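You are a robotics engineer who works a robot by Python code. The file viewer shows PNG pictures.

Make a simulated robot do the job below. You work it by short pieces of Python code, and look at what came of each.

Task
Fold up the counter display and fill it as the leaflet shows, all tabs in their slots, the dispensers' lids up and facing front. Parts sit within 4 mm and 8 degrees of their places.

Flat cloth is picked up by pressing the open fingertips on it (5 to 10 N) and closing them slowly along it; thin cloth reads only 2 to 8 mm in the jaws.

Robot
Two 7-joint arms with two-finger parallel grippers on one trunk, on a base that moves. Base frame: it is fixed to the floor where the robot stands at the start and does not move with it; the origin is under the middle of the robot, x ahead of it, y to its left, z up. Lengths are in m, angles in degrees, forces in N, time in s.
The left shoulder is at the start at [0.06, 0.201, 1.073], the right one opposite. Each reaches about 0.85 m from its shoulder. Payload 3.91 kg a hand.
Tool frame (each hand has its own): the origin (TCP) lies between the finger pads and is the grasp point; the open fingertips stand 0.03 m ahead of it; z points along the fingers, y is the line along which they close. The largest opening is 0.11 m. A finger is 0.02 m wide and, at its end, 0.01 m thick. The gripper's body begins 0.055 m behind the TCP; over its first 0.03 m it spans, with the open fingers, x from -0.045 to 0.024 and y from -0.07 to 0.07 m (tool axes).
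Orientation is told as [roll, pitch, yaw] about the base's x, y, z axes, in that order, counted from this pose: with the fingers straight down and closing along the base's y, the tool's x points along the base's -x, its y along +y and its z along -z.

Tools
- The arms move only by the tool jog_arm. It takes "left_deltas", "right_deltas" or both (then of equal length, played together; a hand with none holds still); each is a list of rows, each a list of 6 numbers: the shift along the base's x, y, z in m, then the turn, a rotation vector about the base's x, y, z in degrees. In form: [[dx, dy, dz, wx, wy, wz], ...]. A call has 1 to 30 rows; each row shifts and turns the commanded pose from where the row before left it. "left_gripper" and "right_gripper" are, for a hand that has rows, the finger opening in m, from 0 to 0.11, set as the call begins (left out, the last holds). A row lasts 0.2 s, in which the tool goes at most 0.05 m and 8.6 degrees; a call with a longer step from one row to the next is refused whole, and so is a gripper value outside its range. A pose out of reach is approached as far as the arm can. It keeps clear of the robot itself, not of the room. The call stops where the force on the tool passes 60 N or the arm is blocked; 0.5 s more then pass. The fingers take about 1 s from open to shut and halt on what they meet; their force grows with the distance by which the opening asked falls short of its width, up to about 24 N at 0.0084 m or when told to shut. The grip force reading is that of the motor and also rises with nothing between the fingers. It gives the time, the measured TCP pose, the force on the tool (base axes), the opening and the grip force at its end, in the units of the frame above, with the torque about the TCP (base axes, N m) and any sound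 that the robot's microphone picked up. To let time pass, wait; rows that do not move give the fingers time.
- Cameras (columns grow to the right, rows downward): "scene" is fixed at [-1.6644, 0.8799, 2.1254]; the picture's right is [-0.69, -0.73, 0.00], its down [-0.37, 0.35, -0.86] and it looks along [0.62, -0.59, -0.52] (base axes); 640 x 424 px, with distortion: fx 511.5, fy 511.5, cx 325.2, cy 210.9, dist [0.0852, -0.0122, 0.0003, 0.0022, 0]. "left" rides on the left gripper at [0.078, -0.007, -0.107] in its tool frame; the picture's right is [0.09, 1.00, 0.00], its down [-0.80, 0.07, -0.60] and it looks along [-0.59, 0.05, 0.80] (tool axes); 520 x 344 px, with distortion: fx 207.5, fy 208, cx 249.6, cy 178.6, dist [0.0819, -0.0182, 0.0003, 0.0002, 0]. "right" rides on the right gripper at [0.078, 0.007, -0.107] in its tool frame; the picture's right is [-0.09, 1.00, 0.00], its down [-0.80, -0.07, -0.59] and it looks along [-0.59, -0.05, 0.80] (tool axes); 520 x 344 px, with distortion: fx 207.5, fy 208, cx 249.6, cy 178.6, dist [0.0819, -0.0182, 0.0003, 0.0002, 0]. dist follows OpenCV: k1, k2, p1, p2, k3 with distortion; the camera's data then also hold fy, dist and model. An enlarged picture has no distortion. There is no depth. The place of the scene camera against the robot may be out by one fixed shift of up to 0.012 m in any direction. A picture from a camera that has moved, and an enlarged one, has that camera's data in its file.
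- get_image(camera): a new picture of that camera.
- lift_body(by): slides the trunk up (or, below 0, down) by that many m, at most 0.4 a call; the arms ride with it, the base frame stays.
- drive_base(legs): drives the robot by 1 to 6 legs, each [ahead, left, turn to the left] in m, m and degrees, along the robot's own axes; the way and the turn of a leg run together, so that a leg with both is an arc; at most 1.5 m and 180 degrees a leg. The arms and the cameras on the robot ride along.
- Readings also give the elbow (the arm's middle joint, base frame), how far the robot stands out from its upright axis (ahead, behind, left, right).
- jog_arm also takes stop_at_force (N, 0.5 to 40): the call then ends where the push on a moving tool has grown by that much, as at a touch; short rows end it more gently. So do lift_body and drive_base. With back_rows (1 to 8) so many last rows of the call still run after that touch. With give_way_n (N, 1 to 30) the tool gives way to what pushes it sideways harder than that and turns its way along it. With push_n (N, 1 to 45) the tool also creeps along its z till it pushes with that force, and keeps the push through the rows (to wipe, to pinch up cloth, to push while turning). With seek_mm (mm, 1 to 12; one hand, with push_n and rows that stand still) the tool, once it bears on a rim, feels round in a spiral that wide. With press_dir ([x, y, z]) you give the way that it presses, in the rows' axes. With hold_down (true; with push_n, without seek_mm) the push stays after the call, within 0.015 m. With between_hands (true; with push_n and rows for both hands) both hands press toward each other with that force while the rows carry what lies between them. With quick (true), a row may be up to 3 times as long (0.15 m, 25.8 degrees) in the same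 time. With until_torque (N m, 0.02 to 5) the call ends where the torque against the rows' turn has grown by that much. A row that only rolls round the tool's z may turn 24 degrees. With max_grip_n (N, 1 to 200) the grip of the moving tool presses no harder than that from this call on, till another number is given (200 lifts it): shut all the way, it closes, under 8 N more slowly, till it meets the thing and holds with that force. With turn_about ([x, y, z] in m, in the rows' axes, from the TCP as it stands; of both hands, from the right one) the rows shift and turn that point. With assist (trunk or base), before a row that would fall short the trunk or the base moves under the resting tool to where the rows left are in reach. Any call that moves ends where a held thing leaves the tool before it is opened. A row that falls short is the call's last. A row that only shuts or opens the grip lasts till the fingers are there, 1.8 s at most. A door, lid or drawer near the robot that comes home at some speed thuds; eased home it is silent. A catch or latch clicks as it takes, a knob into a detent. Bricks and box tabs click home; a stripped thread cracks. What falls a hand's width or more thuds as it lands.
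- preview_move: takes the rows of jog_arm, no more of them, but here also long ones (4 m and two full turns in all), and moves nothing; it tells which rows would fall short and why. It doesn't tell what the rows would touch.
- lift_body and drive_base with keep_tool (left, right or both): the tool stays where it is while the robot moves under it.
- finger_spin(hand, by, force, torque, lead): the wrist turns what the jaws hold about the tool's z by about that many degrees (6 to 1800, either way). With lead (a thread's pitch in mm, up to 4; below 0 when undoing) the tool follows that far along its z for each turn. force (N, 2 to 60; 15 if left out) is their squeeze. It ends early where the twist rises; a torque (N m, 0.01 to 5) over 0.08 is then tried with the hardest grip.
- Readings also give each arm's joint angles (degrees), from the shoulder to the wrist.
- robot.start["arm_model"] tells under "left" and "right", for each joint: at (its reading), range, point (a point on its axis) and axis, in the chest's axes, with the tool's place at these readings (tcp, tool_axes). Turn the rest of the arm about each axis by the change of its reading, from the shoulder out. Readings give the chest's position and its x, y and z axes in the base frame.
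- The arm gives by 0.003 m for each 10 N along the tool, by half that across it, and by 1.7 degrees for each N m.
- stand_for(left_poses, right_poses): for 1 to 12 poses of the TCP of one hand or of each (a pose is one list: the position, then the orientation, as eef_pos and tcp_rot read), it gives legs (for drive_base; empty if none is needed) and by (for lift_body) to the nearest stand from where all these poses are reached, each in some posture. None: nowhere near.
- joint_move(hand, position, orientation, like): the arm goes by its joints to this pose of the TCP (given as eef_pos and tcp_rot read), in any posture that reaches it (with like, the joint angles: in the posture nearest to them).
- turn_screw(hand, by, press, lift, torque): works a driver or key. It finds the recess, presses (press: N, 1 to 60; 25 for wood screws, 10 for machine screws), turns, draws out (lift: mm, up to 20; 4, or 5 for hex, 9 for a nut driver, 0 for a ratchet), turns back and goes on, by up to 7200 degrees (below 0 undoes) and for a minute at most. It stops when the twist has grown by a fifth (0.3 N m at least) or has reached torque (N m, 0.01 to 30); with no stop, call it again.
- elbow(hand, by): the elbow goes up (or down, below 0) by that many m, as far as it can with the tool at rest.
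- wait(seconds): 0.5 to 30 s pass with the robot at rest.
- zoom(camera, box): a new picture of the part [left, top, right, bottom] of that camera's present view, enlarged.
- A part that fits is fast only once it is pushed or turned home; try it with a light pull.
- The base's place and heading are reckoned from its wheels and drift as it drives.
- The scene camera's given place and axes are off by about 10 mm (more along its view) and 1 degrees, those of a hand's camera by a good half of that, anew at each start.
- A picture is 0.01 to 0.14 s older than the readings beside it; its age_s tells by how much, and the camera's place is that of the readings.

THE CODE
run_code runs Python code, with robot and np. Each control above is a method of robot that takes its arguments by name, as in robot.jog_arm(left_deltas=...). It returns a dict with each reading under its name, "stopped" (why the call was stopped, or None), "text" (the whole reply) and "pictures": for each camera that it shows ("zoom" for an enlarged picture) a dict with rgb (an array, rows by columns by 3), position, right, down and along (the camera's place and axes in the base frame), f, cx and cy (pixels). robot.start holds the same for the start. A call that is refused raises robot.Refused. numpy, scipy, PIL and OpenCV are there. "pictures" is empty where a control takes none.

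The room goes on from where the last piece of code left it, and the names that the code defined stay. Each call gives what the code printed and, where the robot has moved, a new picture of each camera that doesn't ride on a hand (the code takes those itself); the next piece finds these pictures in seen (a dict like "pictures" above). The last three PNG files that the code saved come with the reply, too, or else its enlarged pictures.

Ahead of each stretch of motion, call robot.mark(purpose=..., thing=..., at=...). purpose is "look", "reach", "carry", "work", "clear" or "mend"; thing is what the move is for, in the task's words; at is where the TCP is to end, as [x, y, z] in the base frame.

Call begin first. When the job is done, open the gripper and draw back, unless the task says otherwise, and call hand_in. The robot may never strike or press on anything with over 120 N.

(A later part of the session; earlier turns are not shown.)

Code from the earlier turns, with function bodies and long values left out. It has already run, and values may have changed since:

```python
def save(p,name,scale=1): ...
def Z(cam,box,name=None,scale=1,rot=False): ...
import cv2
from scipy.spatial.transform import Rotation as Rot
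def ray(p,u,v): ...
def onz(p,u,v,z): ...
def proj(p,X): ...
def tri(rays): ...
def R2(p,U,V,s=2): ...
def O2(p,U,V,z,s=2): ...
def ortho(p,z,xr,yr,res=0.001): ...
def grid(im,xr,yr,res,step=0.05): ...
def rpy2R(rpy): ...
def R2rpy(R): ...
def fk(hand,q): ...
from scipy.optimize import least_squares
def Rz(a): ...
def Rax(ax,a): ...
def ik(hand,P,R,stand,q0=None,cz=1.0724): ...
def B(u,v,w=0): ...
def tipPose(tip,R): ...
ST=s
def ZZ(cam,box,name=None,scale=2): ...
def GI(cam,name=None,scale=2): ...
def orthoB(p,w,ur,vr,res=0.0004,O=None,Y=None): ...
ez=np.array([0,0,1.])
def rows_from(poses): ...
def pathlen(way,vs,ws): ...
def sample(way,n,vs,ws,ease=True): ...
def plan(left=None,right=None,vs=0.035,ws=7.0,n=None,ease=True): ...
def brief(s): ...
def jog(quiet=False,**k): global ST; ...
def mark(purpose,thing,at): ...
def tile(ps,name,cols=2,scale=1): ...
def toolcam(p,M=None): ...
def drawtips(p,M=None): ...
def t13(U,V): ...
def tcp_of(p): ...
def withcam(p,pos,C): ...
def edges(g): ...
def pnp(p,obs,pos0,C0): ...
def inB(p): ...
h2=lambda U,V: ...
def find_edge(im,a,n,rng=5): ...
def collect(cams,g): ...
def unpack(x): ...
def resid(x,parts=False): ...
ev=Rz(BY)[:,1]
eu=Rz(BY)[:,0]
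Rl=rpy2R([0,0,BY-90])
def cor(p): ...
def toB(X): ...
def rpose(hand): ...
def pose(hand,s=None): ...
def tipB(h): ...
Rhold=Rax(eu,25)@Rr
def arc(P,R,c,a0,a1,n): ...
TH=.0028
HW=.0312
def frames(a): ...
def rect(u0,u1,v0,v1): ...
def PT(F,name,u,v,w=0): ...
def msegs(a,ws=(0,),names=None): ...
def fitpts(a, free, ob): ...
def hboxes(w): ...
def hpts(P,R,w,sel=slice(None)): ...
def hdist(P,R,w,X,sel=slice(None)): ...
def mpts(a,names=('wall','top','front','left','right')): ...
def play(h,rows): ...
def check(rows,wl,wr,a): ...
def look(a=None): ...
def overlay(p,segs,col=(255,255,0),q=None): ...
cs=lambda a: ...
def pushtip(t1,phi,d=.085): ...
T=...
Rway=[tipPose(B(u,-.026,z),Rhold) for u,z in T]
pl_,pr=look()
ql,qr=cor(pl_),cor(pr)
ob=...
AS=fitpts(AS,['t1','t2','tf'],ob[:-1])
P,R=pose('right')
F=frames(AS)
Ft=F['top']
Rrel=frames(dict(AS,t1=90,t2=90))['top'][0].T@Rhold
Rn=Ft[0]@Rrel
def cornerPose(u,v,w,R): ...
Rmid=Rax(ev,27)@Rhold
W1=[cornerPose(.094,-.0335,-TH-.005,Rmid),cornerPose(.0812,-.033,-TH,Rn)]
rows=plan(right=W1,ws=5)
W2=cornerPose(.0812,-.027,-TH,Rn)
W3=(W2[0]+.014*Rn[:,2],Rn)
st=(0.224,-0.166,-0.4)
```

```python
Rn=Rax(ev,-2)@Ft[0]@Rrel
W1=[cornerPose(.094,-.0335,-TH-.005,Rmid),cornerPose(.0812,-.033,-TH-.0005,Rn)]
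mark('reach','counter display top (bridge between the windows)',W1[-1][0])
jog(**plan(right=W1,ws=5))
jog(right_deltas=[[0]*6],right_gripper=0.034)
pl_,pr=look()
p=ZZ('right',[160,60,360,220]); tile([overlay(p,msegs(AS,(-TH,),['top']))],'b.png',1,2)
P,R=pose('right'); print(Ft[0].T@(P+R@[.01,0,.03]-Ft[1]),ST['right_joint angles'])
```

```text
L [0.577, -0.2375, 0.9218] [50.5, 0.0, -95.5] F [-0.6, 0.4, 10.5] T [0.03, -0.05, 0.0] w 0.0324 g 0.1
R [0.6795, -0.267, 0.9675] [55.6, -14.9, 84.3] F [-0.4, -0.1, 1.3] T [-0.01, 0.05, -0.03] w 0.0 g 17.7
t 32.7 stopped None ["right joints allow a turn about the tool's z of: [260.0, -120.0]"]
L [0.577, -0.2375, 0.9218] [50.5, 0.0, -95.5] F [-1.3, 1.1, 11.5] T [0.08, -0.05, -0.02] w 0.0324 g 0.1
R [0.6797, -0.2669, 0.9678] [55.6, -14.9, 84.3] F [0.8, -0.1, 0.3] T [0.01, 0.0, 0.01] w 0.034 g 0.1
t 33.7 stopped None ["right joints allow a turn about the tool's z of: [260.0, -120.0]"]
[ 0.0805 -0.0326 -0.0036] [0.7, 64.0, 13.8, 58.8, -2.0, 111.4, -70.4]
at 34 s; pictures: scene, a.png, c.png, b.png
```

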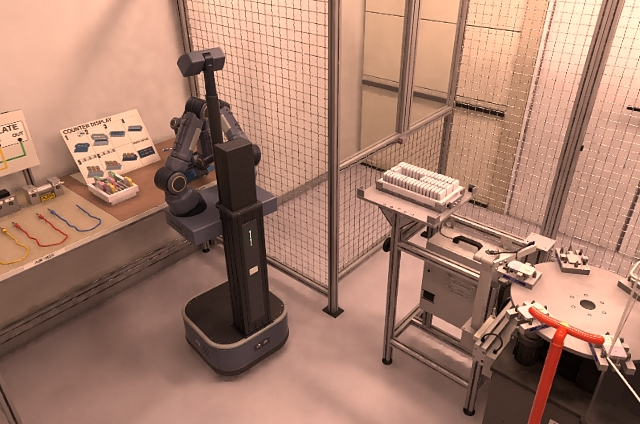

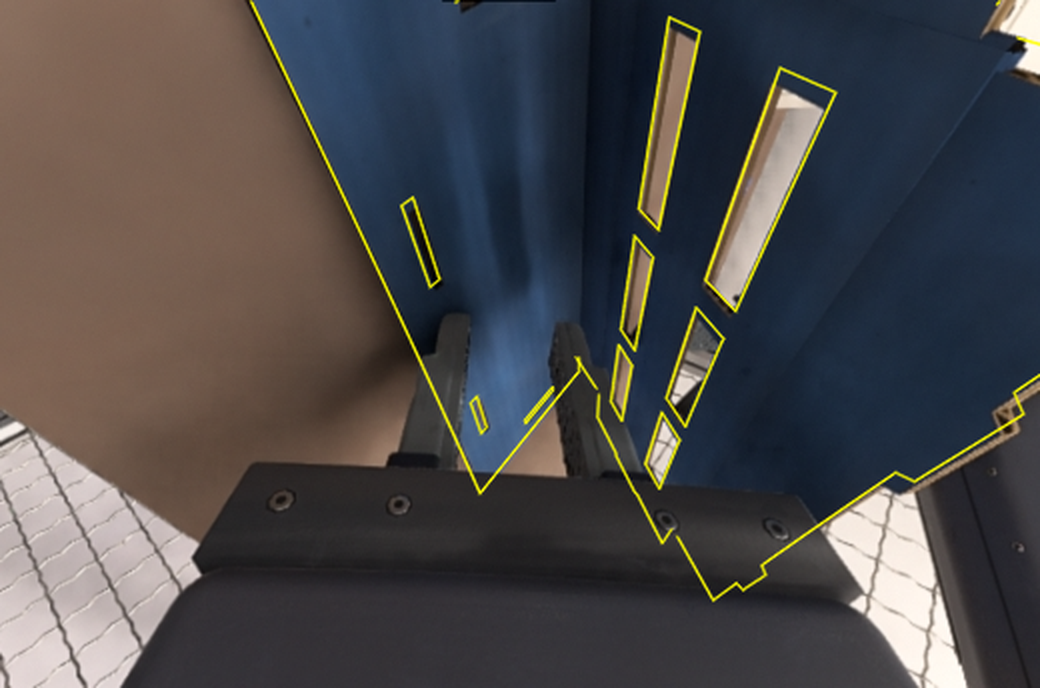

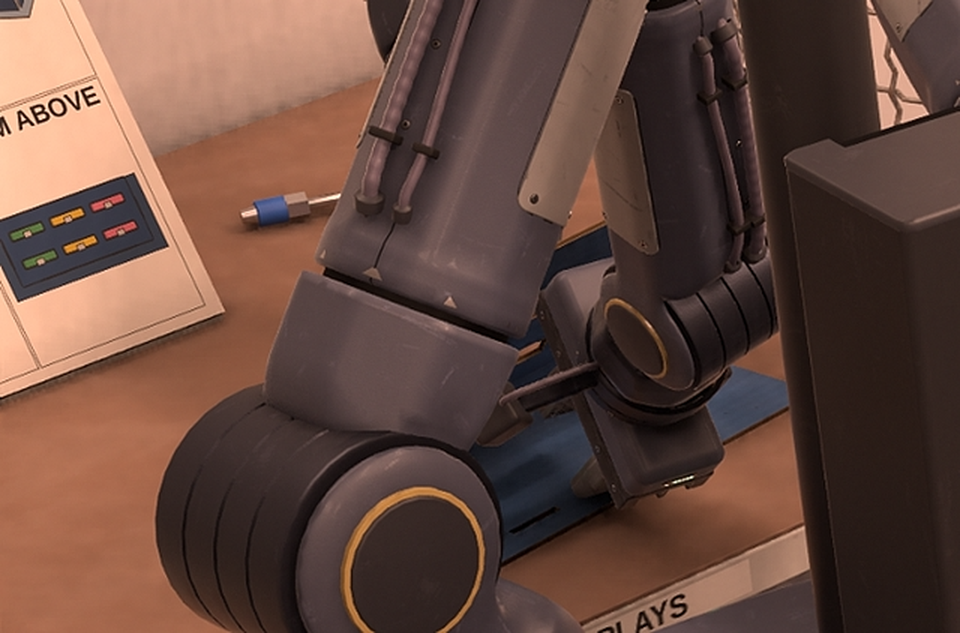

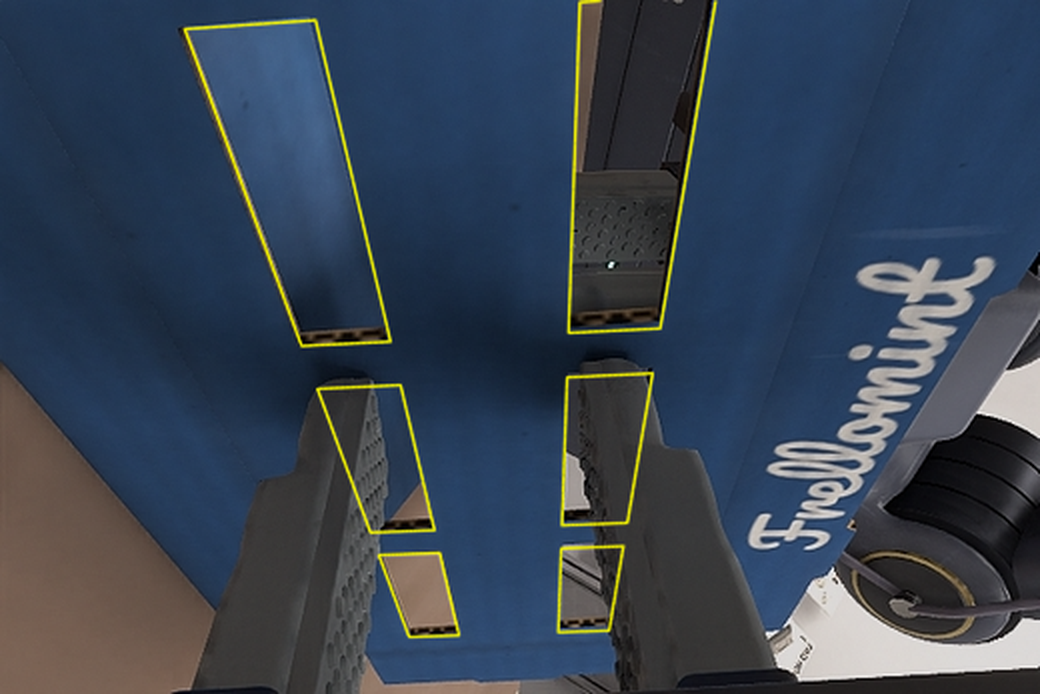

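```python
d=Ft[0]@np.array([.0005,.0055,0]); zt=pose('right')[1][:,2]
rows=[[*(d*.6),0,0,0],[*(d*.4),0,0,0],[*(zt*.004),0,0,0],[*(zt*.005),0,0,0],[*(zt*.004),0,0,0]]
mark('reach','counter display top (bridge between the windows)',pose('right')[0]+d+.013*zt)
jog(right_deltas=rows)
pl_,pr=look()
p=ZZ('right',[160,60,360,220]); tile([overlay(p,msegs(AS,(-TH,),['top']))],'b.png',1,2)
P,R=pose('right'); print(Ft[0].T@(P+R@[.01,0,.03]-Ft[1]),ST['right_joint angles'])
```

```text
L [0.577, -0.2375, 0.9218] [50.5, 0.0, -95.5] F [-1.0, 0.2, 11.9] T [0.03, -0.09, -0.03] w 0.0324 g 0.0
R [0.6685, -0.2601, 0.9604] [55.7, -14.9, 84.3] F [0.5, 0.7, 1.2] T [0.03, 0.03, -0.02] w 0.0343 g 0.3
t 35.1 stopped None ["right joints allow a turn about the tool's z of: [270.0, -120.0]"]
[ 0.0806 -0.0218  0.0098] [0.7, 63.0, 14.0, 62.9, -1.6, 108.2, -69.9]
at 35 s; pictures: scene, a.png, c.png, b.png
```

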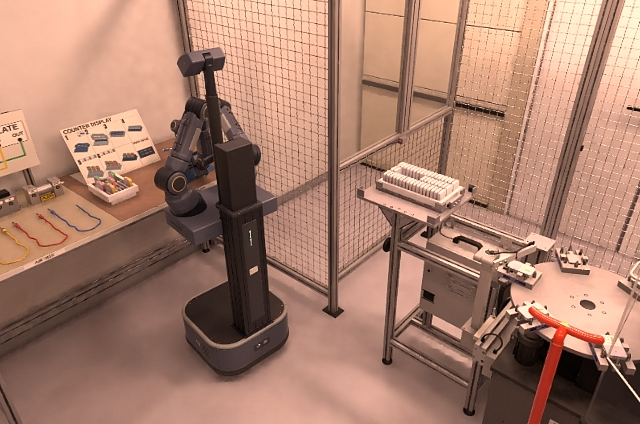

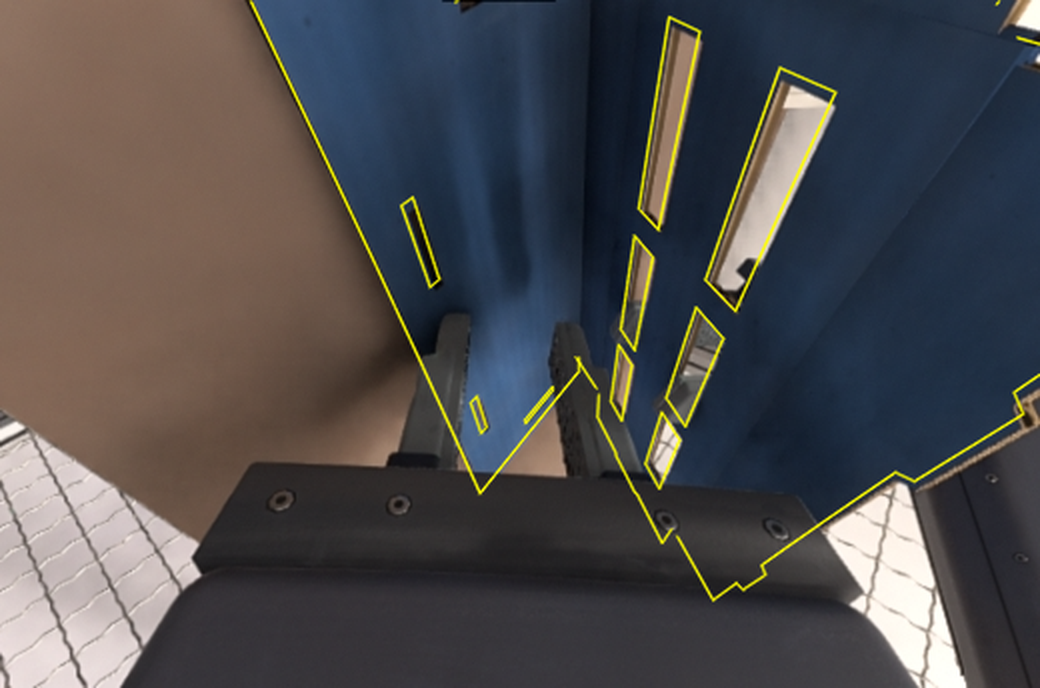

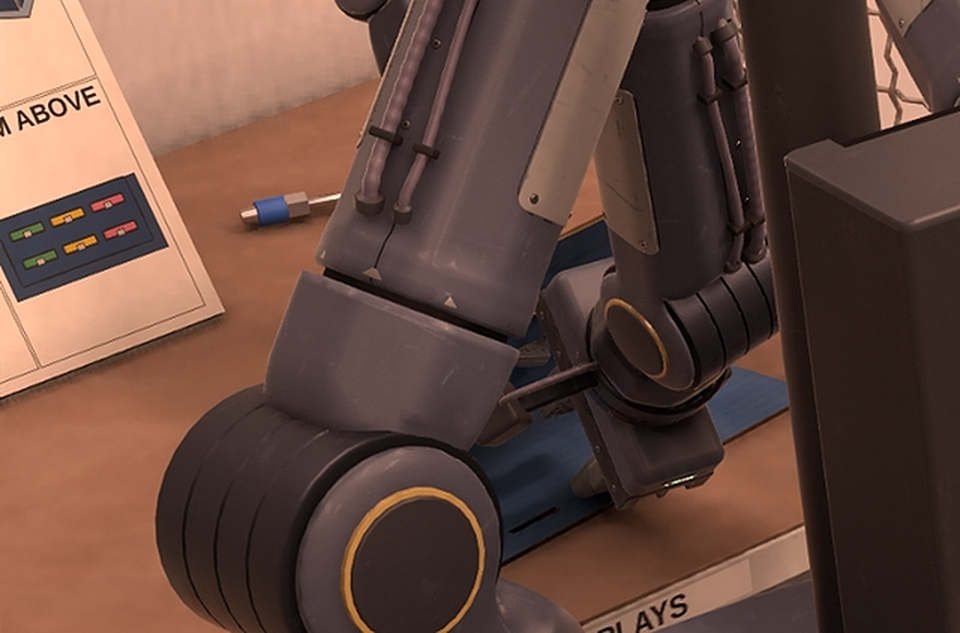

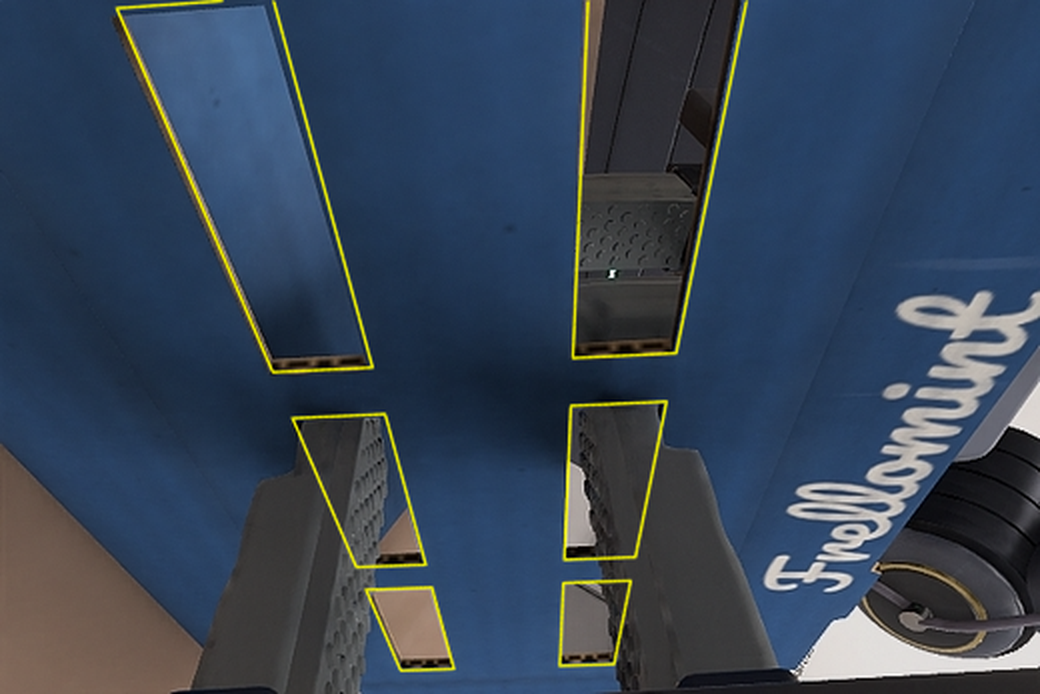

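```python
jog(right_deltas=[[0]*6],right_gripper=0.0)
def topfit(p,ob):
    q=cor(p); R0_,t0=frames(AS)['top']; c=R0_@[.0812,0,0]+t0
    def mk(x): 
        Rr_=Rot.from_rotvec(x[3:]).as_matrix(); return Rr_@R0_,c+Rr_@(t0-c)+x[:3]
    f=lambda x:np.concatenate([proj(q,mk(x)[0]@np.array(X)+mk(x)[1])[0]-uv for X,uv in ob])
    s_=least_squares(f,np.zeros(6)); print('rms',np.sqrt(np.mean(s_.fun**2))); return mk(s_.x)
P,R=pose('right')
Grel=(Ft[0].T@(P-Ft[1])+[.0006,0,0],Ft[0].T@R)
def handfor(**k):
    Rt,tt=frames(dict(AS,**k))['top']; return Rt@Grel[0]+tt,Rt@Grel[1]
W=[handfor(t1=a,t2=ph-a) for a,ph in ((112,125.5),(104,126),(96,127),(90,129))]
rows=plan(right=W,n=8)
check(rows,.034,.029,dict(AS,t1=90,t2=39))
mark('work','counter display top (fold forward)',W[-1][0])
jog(**rows)
AS.update(t1=90,t2=39)
pl_,pr=look()
tile([overlay(pr,msegs(AS,(-TH,),['top','wall','front','right']))],'b.png',1,2)
```

```text
L [0.5771, -0.2375, 0.9218] [50.5, 0.0, -95.5] F [-1.2, 1.1, 11.0] T [0.02, -0.06, 0.02] w 0.0324 g 0.1
R [0.6687, -0.2597, 0.9605] [55.9, -15.0, 84.2] F [0.8, 1.5, 0.7] T [0.01, -0.02, -0.05] w 0.0284 g 23.5
t 35.9 stopped None ["right joints allow a turn about the tool's z of: [270.0, -120.0]"]
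hands [36, 39, 41, 43, 43, 43, 43, 43]
L-card [26, 26, 26, 26, 26, 26, 26, 26]
R-card [0, 0, 0, 0, 0, 0, 0, 0]
L z [0, 0, 0, 0, 0, 0, 0, 0]
R z [41, 42, 43, 44, 44, 44, 43, 43]
L [0.577, -0.2376, 0.9216] [50.6, -0.1, -95.4] F [1.0, 1.5, 12.3] T [0.08, -0.16, -0.03] w 0.032 g 0.1
R [0.6792, -0.2568, 0.9653] [52.9, -16.0, 85.1] F [-2.8, -2.6, 0.7] T [-0.16, 0.21, -0.01] w 0.0284 g 24.0
t 37.7 stopped None ["right joints allow a turn about the tool's z of: [270.0, -120.0]"]
at 38 s; pictures: scene, a.png, c.png, b.png
```

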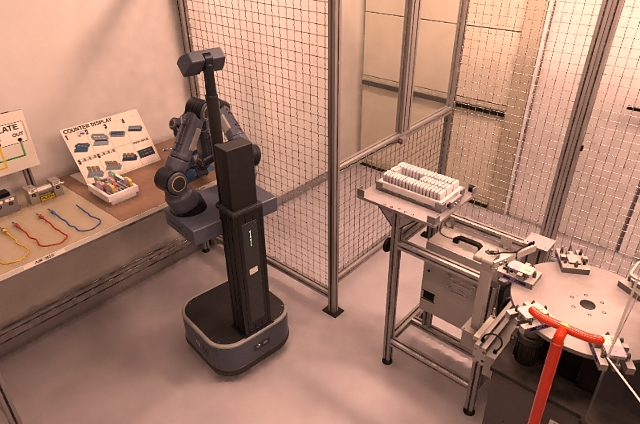

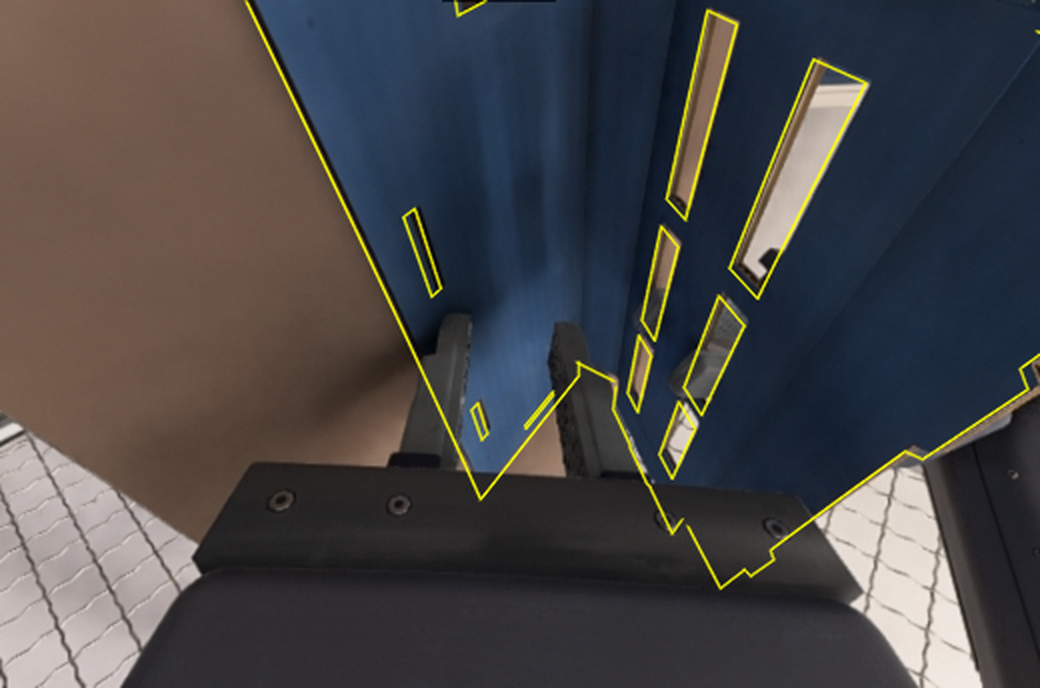

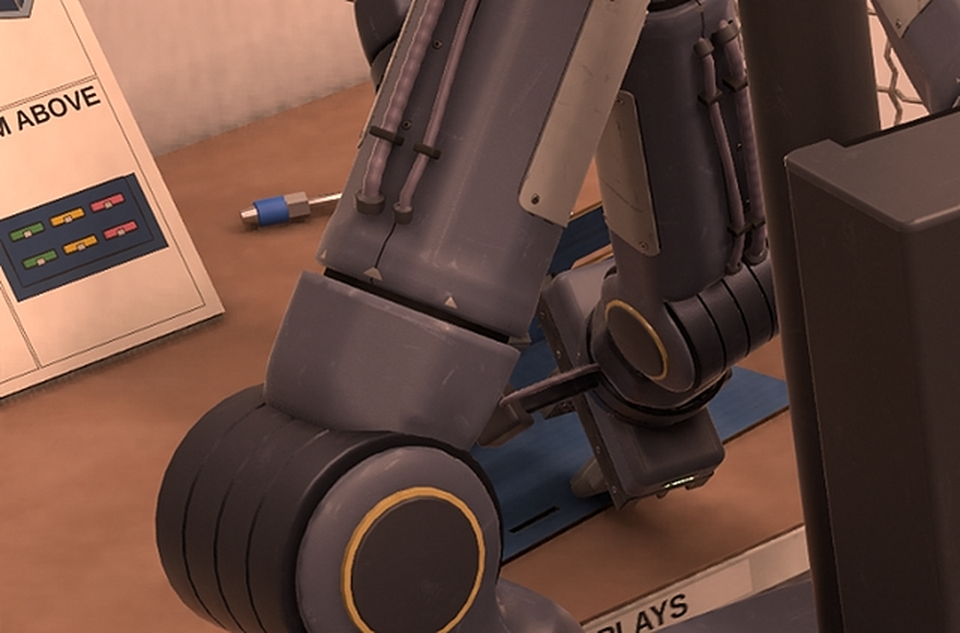

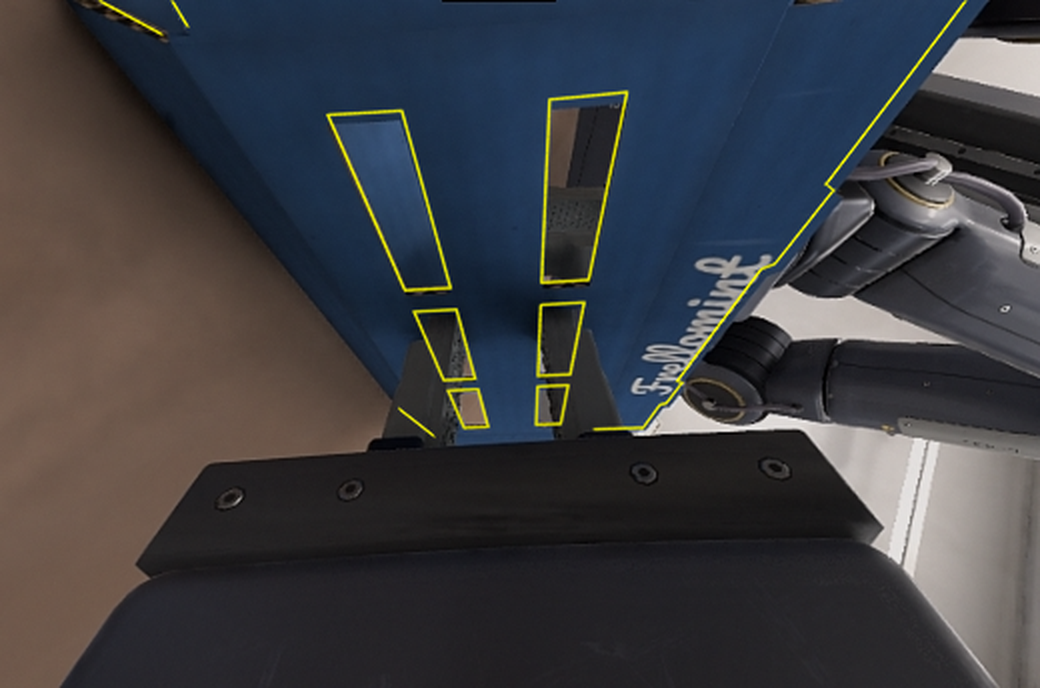

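```python
Pl,Rl_=pose('left')
for t1 in (90,80,70,60):
    print(t1,[(ph,int(1e3*hdist(Pl,Rl_,.032,mpts(dict(AS,t1=t1,t2=ph-t1)))),int(1e3*hdist(Pl,Rl_,.032,hpts(*handfor(t1=t1,t2=ph-t1),.029)))) for ph in (130,135,140,145,150,155,160,165,170,175)])
```

```text
90 [(130, 24, 43), (135, 13, 38), (140, 4, 33), (145, 4, 28), (150, 5, 22), (155, 0, 16), (160, 0, 11), (165, 0, 5), (170, 0, 0), (175, 0, 2)]
80 [(130, 28, 46), (135, 17, 41), (140, 9, 36), (145, 9, 30), (150, 9, 24), (155, 0, 18), (160, 0, 13), (165, 0, 8), (170, 0, 4), (175, 0, 6)]
70 [(130, 33, 49), (135, 22, 43), (140, 15, 37), (145, 14, 32), (150, 12, 26), (155, 1, 20), (160, 0, 16), (165, 0, 11), (170, 0, 10), (175, 0, 10)]
60 [(130, 37, 51), (135, 27, 45), (140, 20, 39), (145, 19, 33), (150, 13, 28), (155, 2, 23), (160, 0, 19), (165, 0, 15), (170, 0, 15), (175, 0, 15)]
at 38 s; pictures: none, as the robot has not moved
```

```python
W=[handfor(t1=a,t2=ph-a) for a,ph in ((85,134),(81,140),(78,145),(76,150))]
rows=plan(right=W,n=8)
mark('work','counter display top (fold forward)',W[-1][0])
rows['right_deltas']+=[[0]*6]*3
jog(**rows)
AS.update(t1=76,t2=74)
pl_,pr=look()
tile([overlay(pr,msegs(AS,(-TH,),['top','wall','front','right']))],'b.png',1,2)
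print(pose('right')[0]-W[-1][0]); print(ST['text'])
```

```text
L [0.577, -0.2376, 0.9215] [50.6, -0.1, -95.4] F [0.9, 1.2, 13.0] T [0.06, -0.13, 0.04] w 0.032 g 0.0
R [0.6688, -0.259, 0.9536] [30.4, -22.3, 92.6] F [-2.5, 1.2, 3.3] T [0.04, 0.13, -0.03] w 0.0284 g 24.0
t 39.9 stopped None ["right joints allow a turn about the tool's z of: [290.0, -130.0]"]
[ 0.001  -0.0004 -0.0003]
time_s: 39.9
left_eef_pos: [0.577, -0.2376, 0.9215]
left_tcp_rot: [50.6, -0.1, -95.4]
left_force: [0.9, 1.2, 13.0]
left_mean force: [1.23, 0.79, 12.88]
left_still pressing with: 12
left_wrist_torque: [0.06, -0.13, 0.04]
left_gripper_width: 0.032
left_gripper_force: 0.0
left_joint angles: [-81.9, 56.9, -24.3, 126.8, -107.9, 32.6, 73.5]
left_elbow: [0.3215, -0.1627, 1.3414]
right_eef_pos: [0.6688, -0.259, 0.9536]
right_tcp_rot: [30.4, -22.3, 92.6]
right_force: [-2.5, 1.2, 3.3]
right_mean force: [-2.84, 0.82, 2.29]
right_wrist_torque: [0.04, 0.13, -0.03]
right_gripper_width: 0.0284
right_gripper_force: 24.0
right_joint angles: [3.3, 50.2, 17.0, 80.0, -6.7, 82.4, -79.2]
right_elbow: [0.5392, -0.4555, 1.2705]
right joints allow a turn about the tool's z of: [290.0, -130.0]
trunk travel left (down, up): [-0.517, 0.073]
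robot x, y, heading: [0.2208, -0.1645, -0.6]
stands out: [0.613, 0.287, 0.287, 0.366]
chest position: [0.2234, -0.166, 1.0718]
chest axes: [[1.0, -0.0068, -0.001], [0.0068, 1.0, 0.0006], [0.001, -0.0006, 1.0]]
at 40 s; pictures: scene, a.png, c.png, b.png
```

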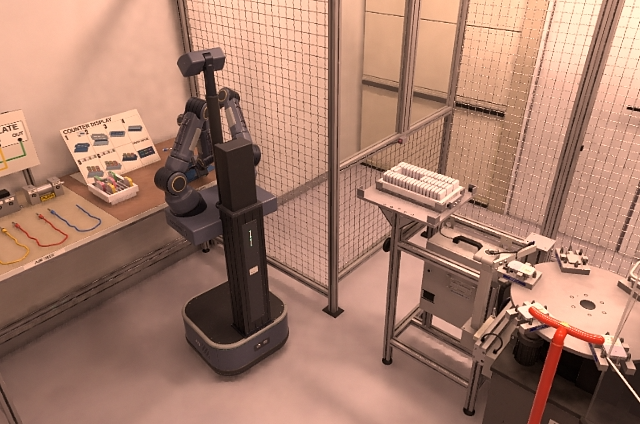

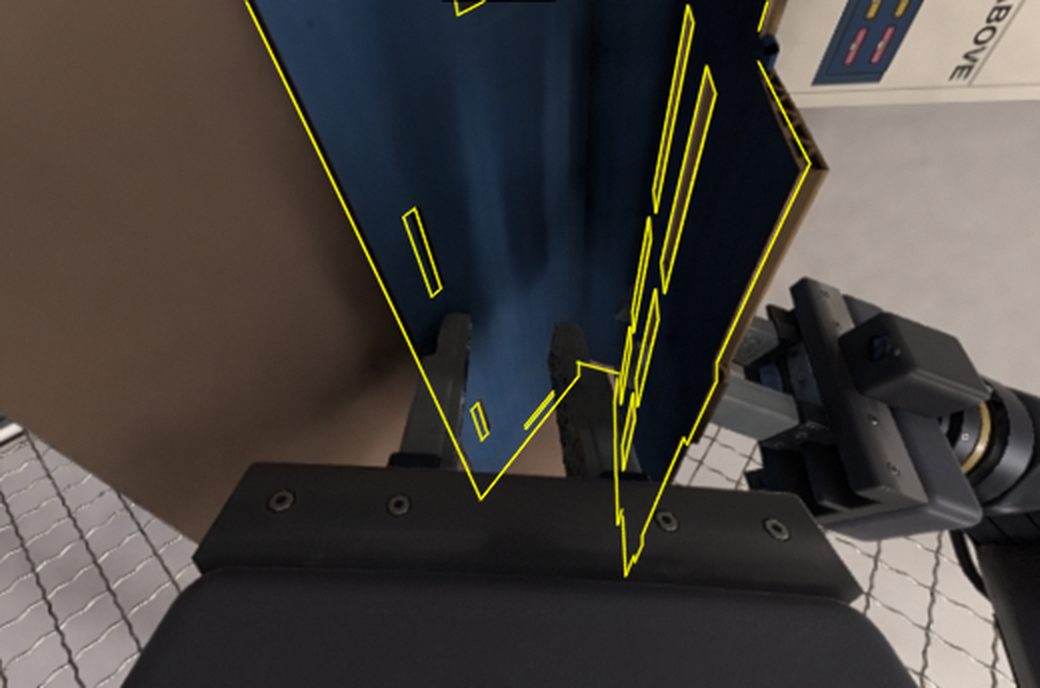

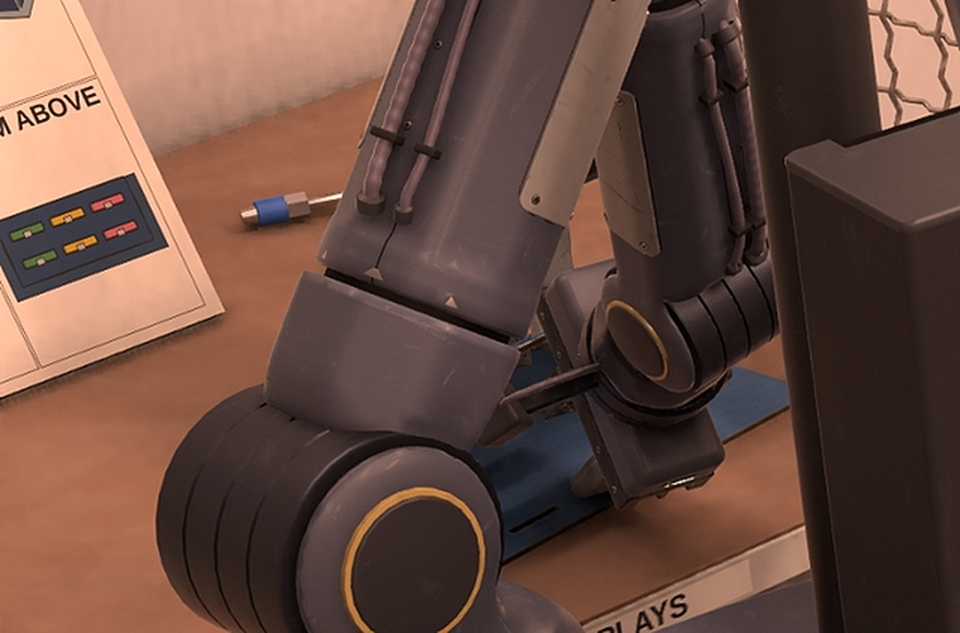

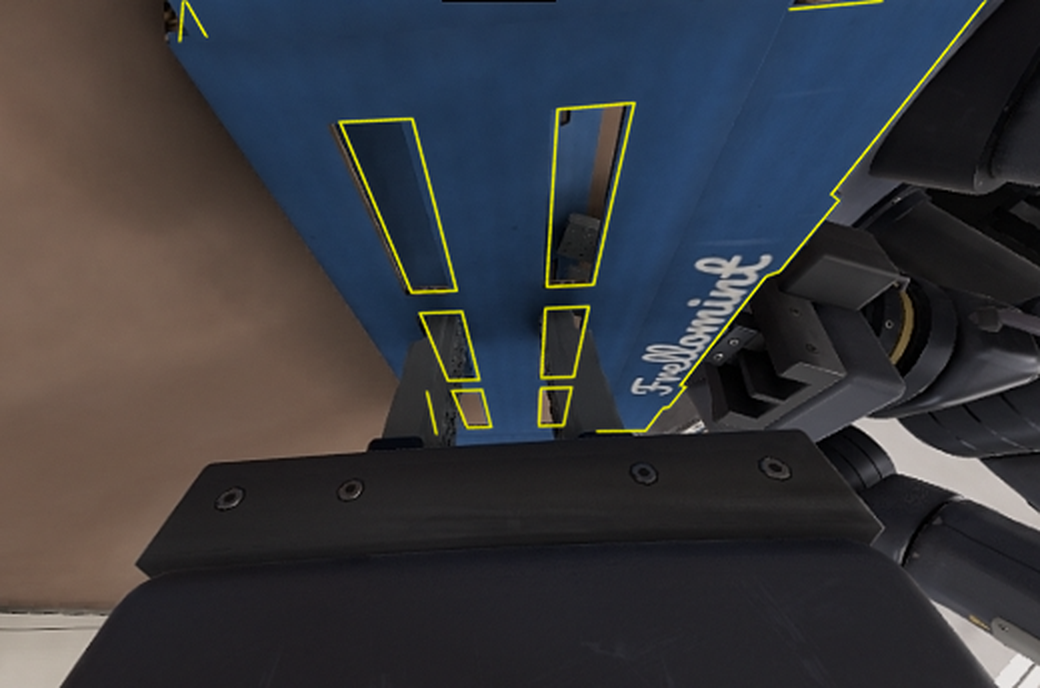

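```python
RLc=Rz(-45)@Rax(ev,-45)@Rl
def cornerhold(u,v,h): return tipPose(B(u,v,h)+.010*RLc[:,1],RLc)
Pl,Rl_=pose('left')
Lw=[(Pl+.014*ez-.012*eu+.004*ev,Rl_),cornerhold(-.112,.119,.016)]
rows=plan(left=Lw,vs=.02)
check(rows,.032,.029,AS); print(robot.preview_move(**rows)['text'])
mark('reach','counter display base (front left corner)',Lw[-1][0])
jog(**rows,left_gripper=0.0)
print(tipB('left'),pose('left')[0]-Lw[-1][0])
pl_,pr=look()
tile([overlay(pr,msegs(AS,(-TH,),['top','wall','front','right']))],'b.png',1,2)
```

```text
hands [26, 32, 41, 51, 63, 80, 98, 109]
L-card [9, 10, 13, 15, 16, 15, 17, 23]
R-card [0, 0, 0, 0, 0, 0, 0, 0]
L z [8, 14, 13, 13, 12, 9, 7, 5]
R z [33, 33, 33, 33, 33, 33, 33, 33]
every row is in reach
L [0.5365, -0.1333, 0.9242] [44.1, 0.0, -120.6] F [-0.7, 0.0, -0.3] T [0.02, 0.0, 0.0] w 0.0 g 19.0
R [0.6693, -0.2593, 0.9539] [30.0, -22.3, 92.8] F [-0.7, -1.3, 2.5] T [0.09, 0.0, -0.01] w 0.0284 g 24.6
t 42.1 stopped None ["left joints allow a turn about the tool's z of: [240.0, -200.0]"]
[-0.1079  0.1146  0.0224] [-0.0007  0.0003 -0.0004]
at 42 s; pictures: scene, a.png, c.png, b.png
```

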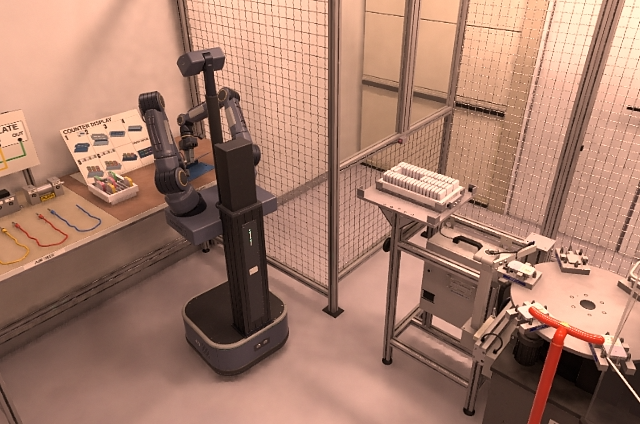

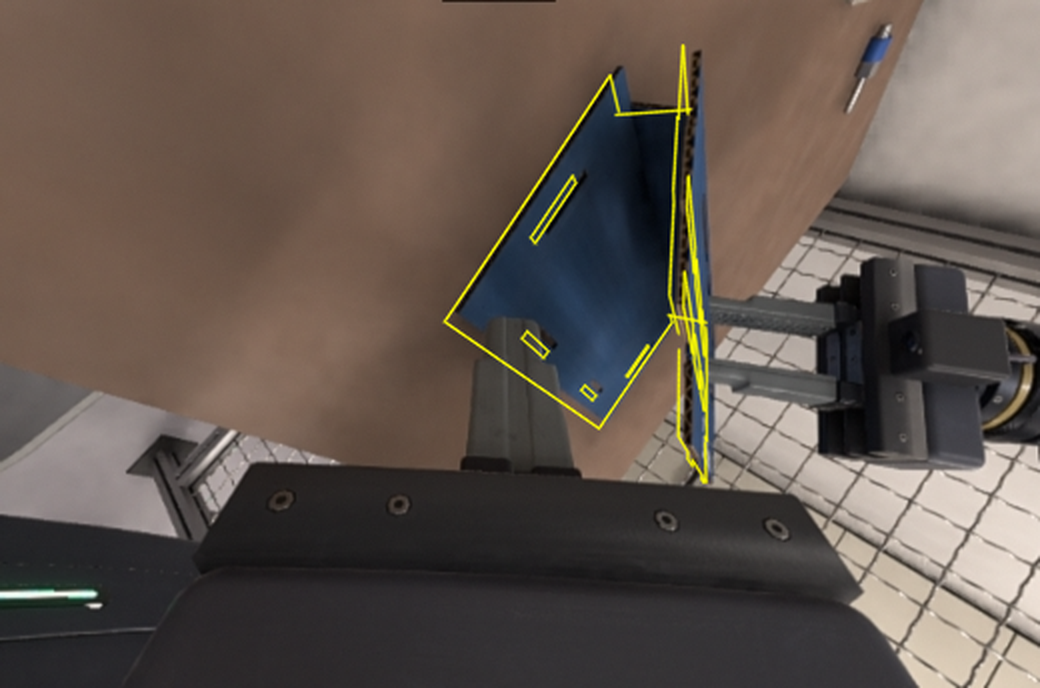

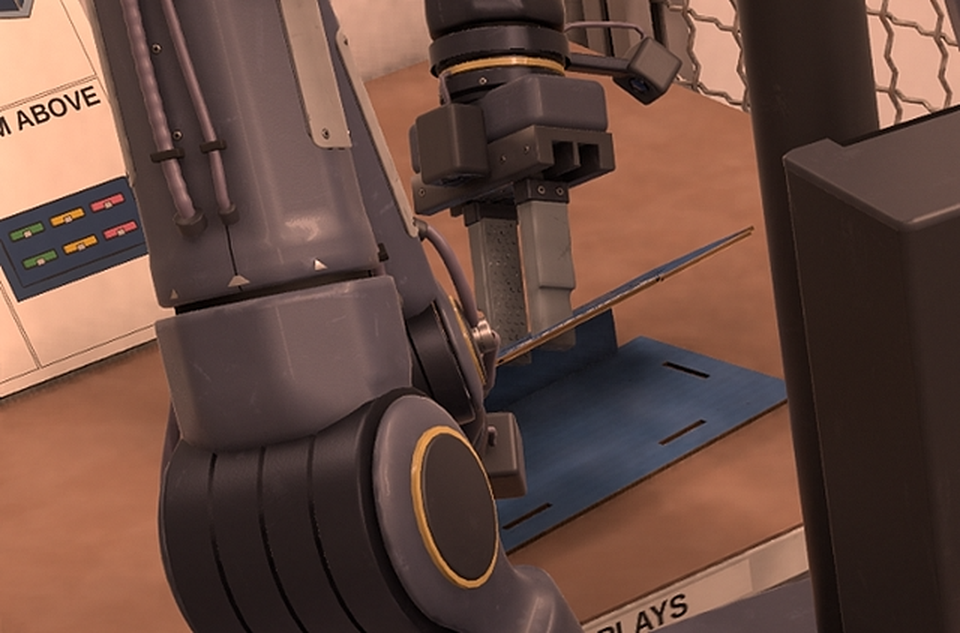

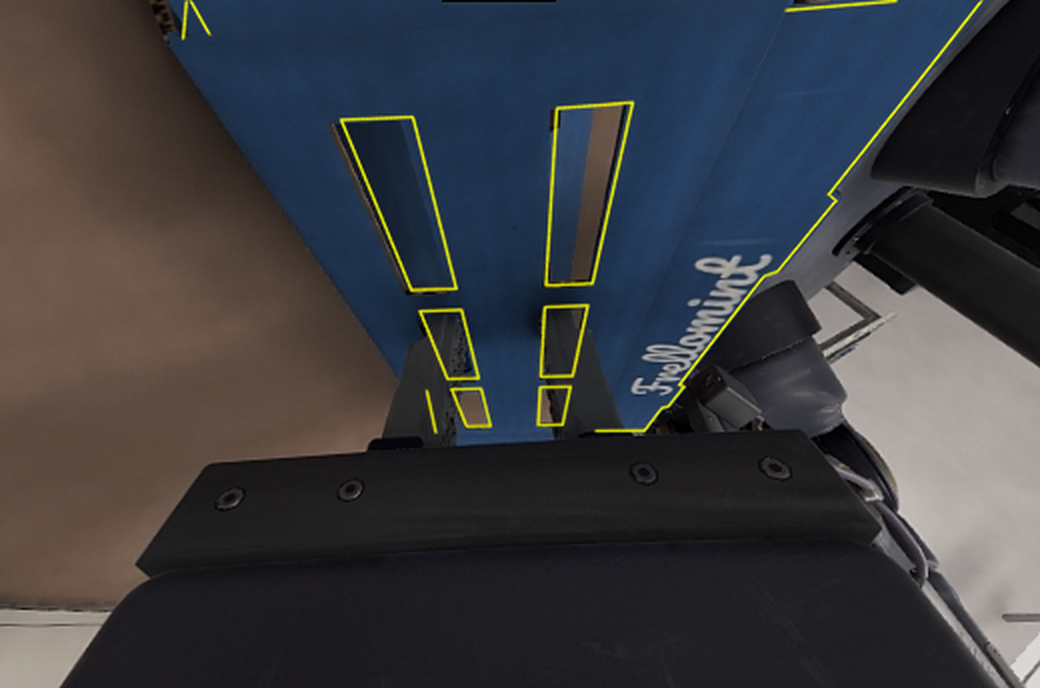

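```python
p=ZZ('left',[200,15,380,225],'a.png',2.5)
ql=cor(pl_);qr=cor(pr)
ob=[(ql,'base',(0,.128,0),h2(622,66)),(ql,'base',(-.118,.128,0),h2(459,314)),(ql,'left',(.0365,.1402,-TH/2),h2(698,51)),(ql,'base',(-.118,-.128,0),h2(605,421)),
(qr,'top',(.0518,-.096,-TH),h2(330,125)),(qr,'top',(.1106,-.096,-TH),h2(629,108)),(qr,'top',(.1106,-.04,-TH),h2(591,287)),(qr,'top',(.0518,-.04,-TH),h2(406,296))]
A_=fitpts(AS,['u','v','w','yaw','t1','t2'],ob)
tile([overlay(p,msegs(A_))],'b.png',1,2.5)
```

```text
{'u': 0.0081, 'v': -0.0011, 'yaw': 0.7904, 't1': 86.4731, 't2': 63.1848, 'tf': -0.501, 'tl': 0, 'tr': 0, 'w': 0.0018} rms 0.86
at 42 s; pictures: a.png, b.png
```

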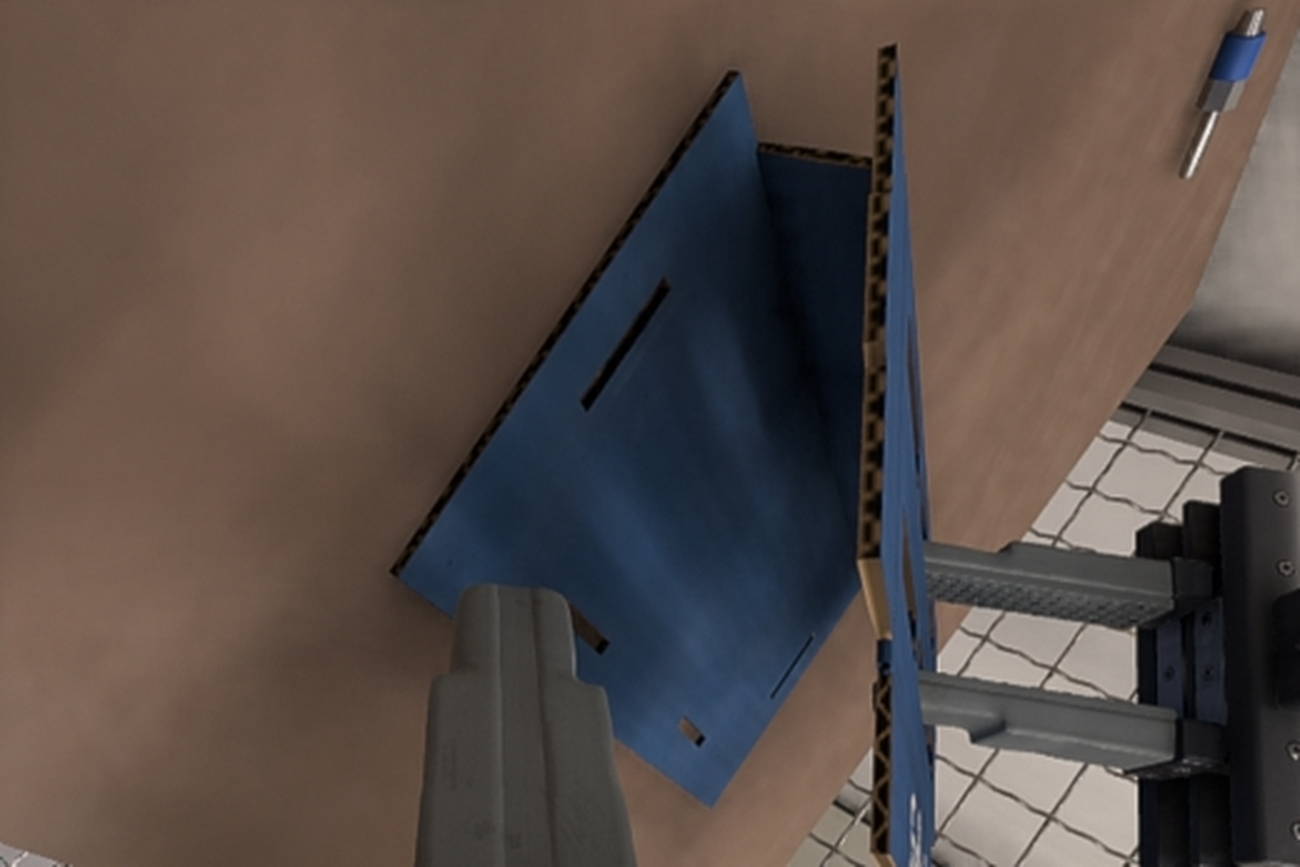

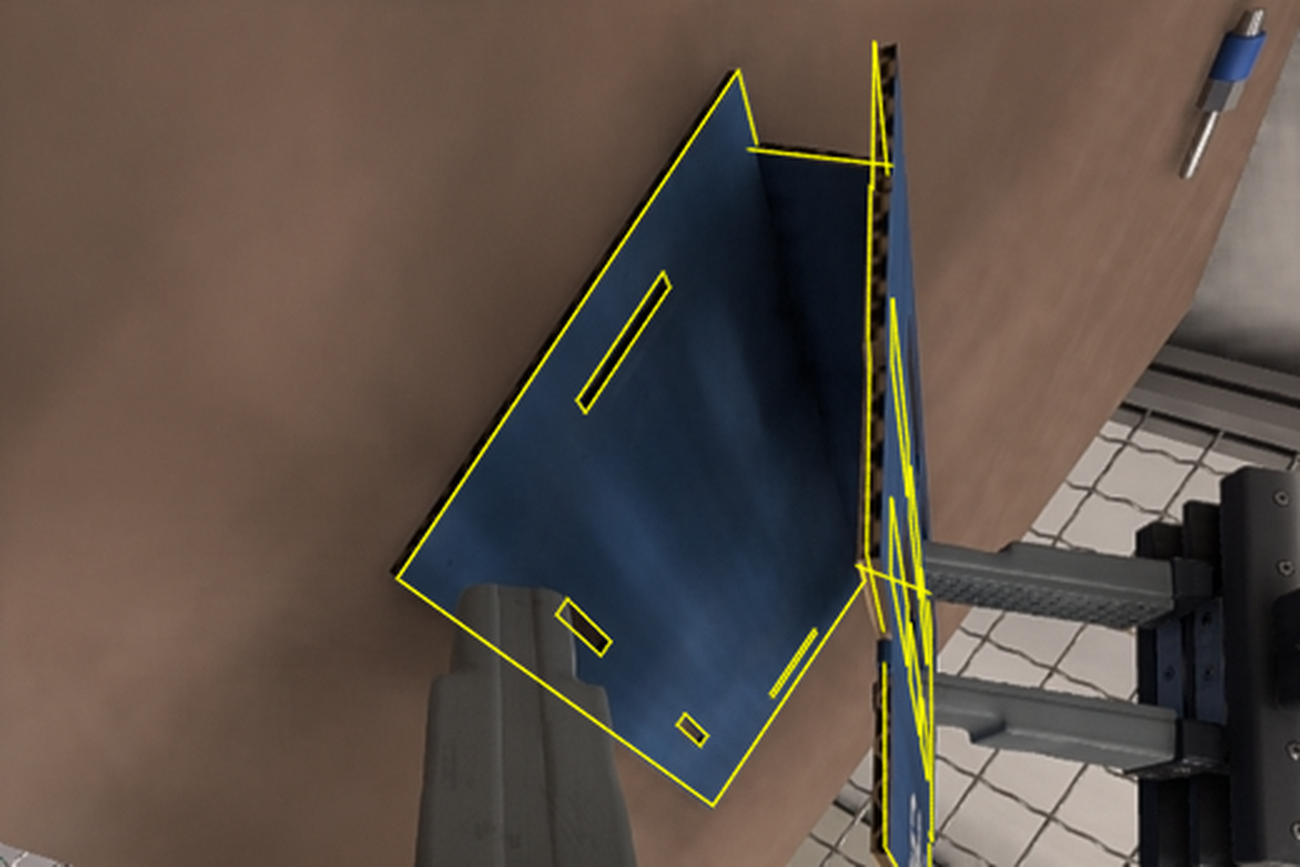

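```python
AS=A_; Ft=frames(AS)['top']; P,R=pose('right'); Grel=(Ft[0].T@(P-Ft[1]),Ft[0].T@R)
Lc=cornerhold(-.1045,.118,.003)
seq=((83,157),(79,165),(76,172),(74,178),(82,178),(90,178))
print([int(1e3*hdist(*Lc,0,mpts(dict(AS,t1=a,t2=ph-a)))) for a,ph in seq])
mark('work','counter display base (hold it down)',Lc[0]-.003*ez)
jog(**plan(left=[Lc],n=2))
jog(left_deltas=[[0]*6]*4,push_n=16,press_dir=[0,0,-1],hold_down=True)
print(tipB('left'))
W=[handfor(t1=a,t2=ph-a) for a,ph in seq]
rows=plan(right=W,n=12,vs=.008)
mark('work','counter display top (fold forward)',W[-1][0])
rows['right_deltas']+=[[0]*6]*2
jog(**rows)
AS.update(t1=90,t2=88)
print(ST.get('left_mean force'),ST.get('right_mean force'))
pl_,pr=look()
tile([overlay(pr,msegs(AS,(-TH,),['top','wall','front','right']))],'b.png',1,2)
```

```text
[30, 21, 10, 6, 6, 6]
L [0.5454, -0.1321, 0.9122] [44.9, -0.2, -120.1] F [0.0, 0.4, 0.0] T [0.01, 0.0, 0.03] w 0.0 g 19.1
R [0.6695, -0.2596, 0.9535] [30.0, -22.3, 92.8] F [-0.7, 0.4, 2.3] T [0.1, 0.02, 0.03] w 0.0284 g 24.5
t 43.0 stopped None ["left joints allow a turn about the tool's z of: [240.0, -200.0]"]
L [0.5448, -0.1336, 0.9088] [45.6, -0.1, -120.0] F [-1.5, 3.5, 17.0] T [-0.04, -0.16, 0.03] w 0.0 g 19.1
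R [0.6692, -0.2597, 0.9535] [30.0, -22.3, 92.8] F [-1.2, -0.5, 4.2] T [0.12, 0.01, 0.07] w 0.0284 g 23.7
t 44.2 stopped None ["left joints allow a turn about the tool's z of: [240.0, -200.0]"]
[-0.0991  0.1137  0.0059]
L [0.5449, -0.1337, 0.9088] [45.6, -0.1, -119.9] F [-1.5, 3.7, 17.1] T [-0.04, -0.18, 0.0] w 0.0 g 18.8
R [0.6544, -0.265, 0.9331] [-1.1, -25.3, 105.8] F [0.0, -2.9, 1.4] T [0.0, -0.05, 0.32] w 0.0284 g 24.2
t 47.0 stopped None ["right joints allow a turn about the tool's z of: [320.0, -120.0]"]
[-1.51, 3.17, 16.47] [0.04, -2.44, 2.12]
at 47 s; pictures: scene, a.png, c.png, b.png
```

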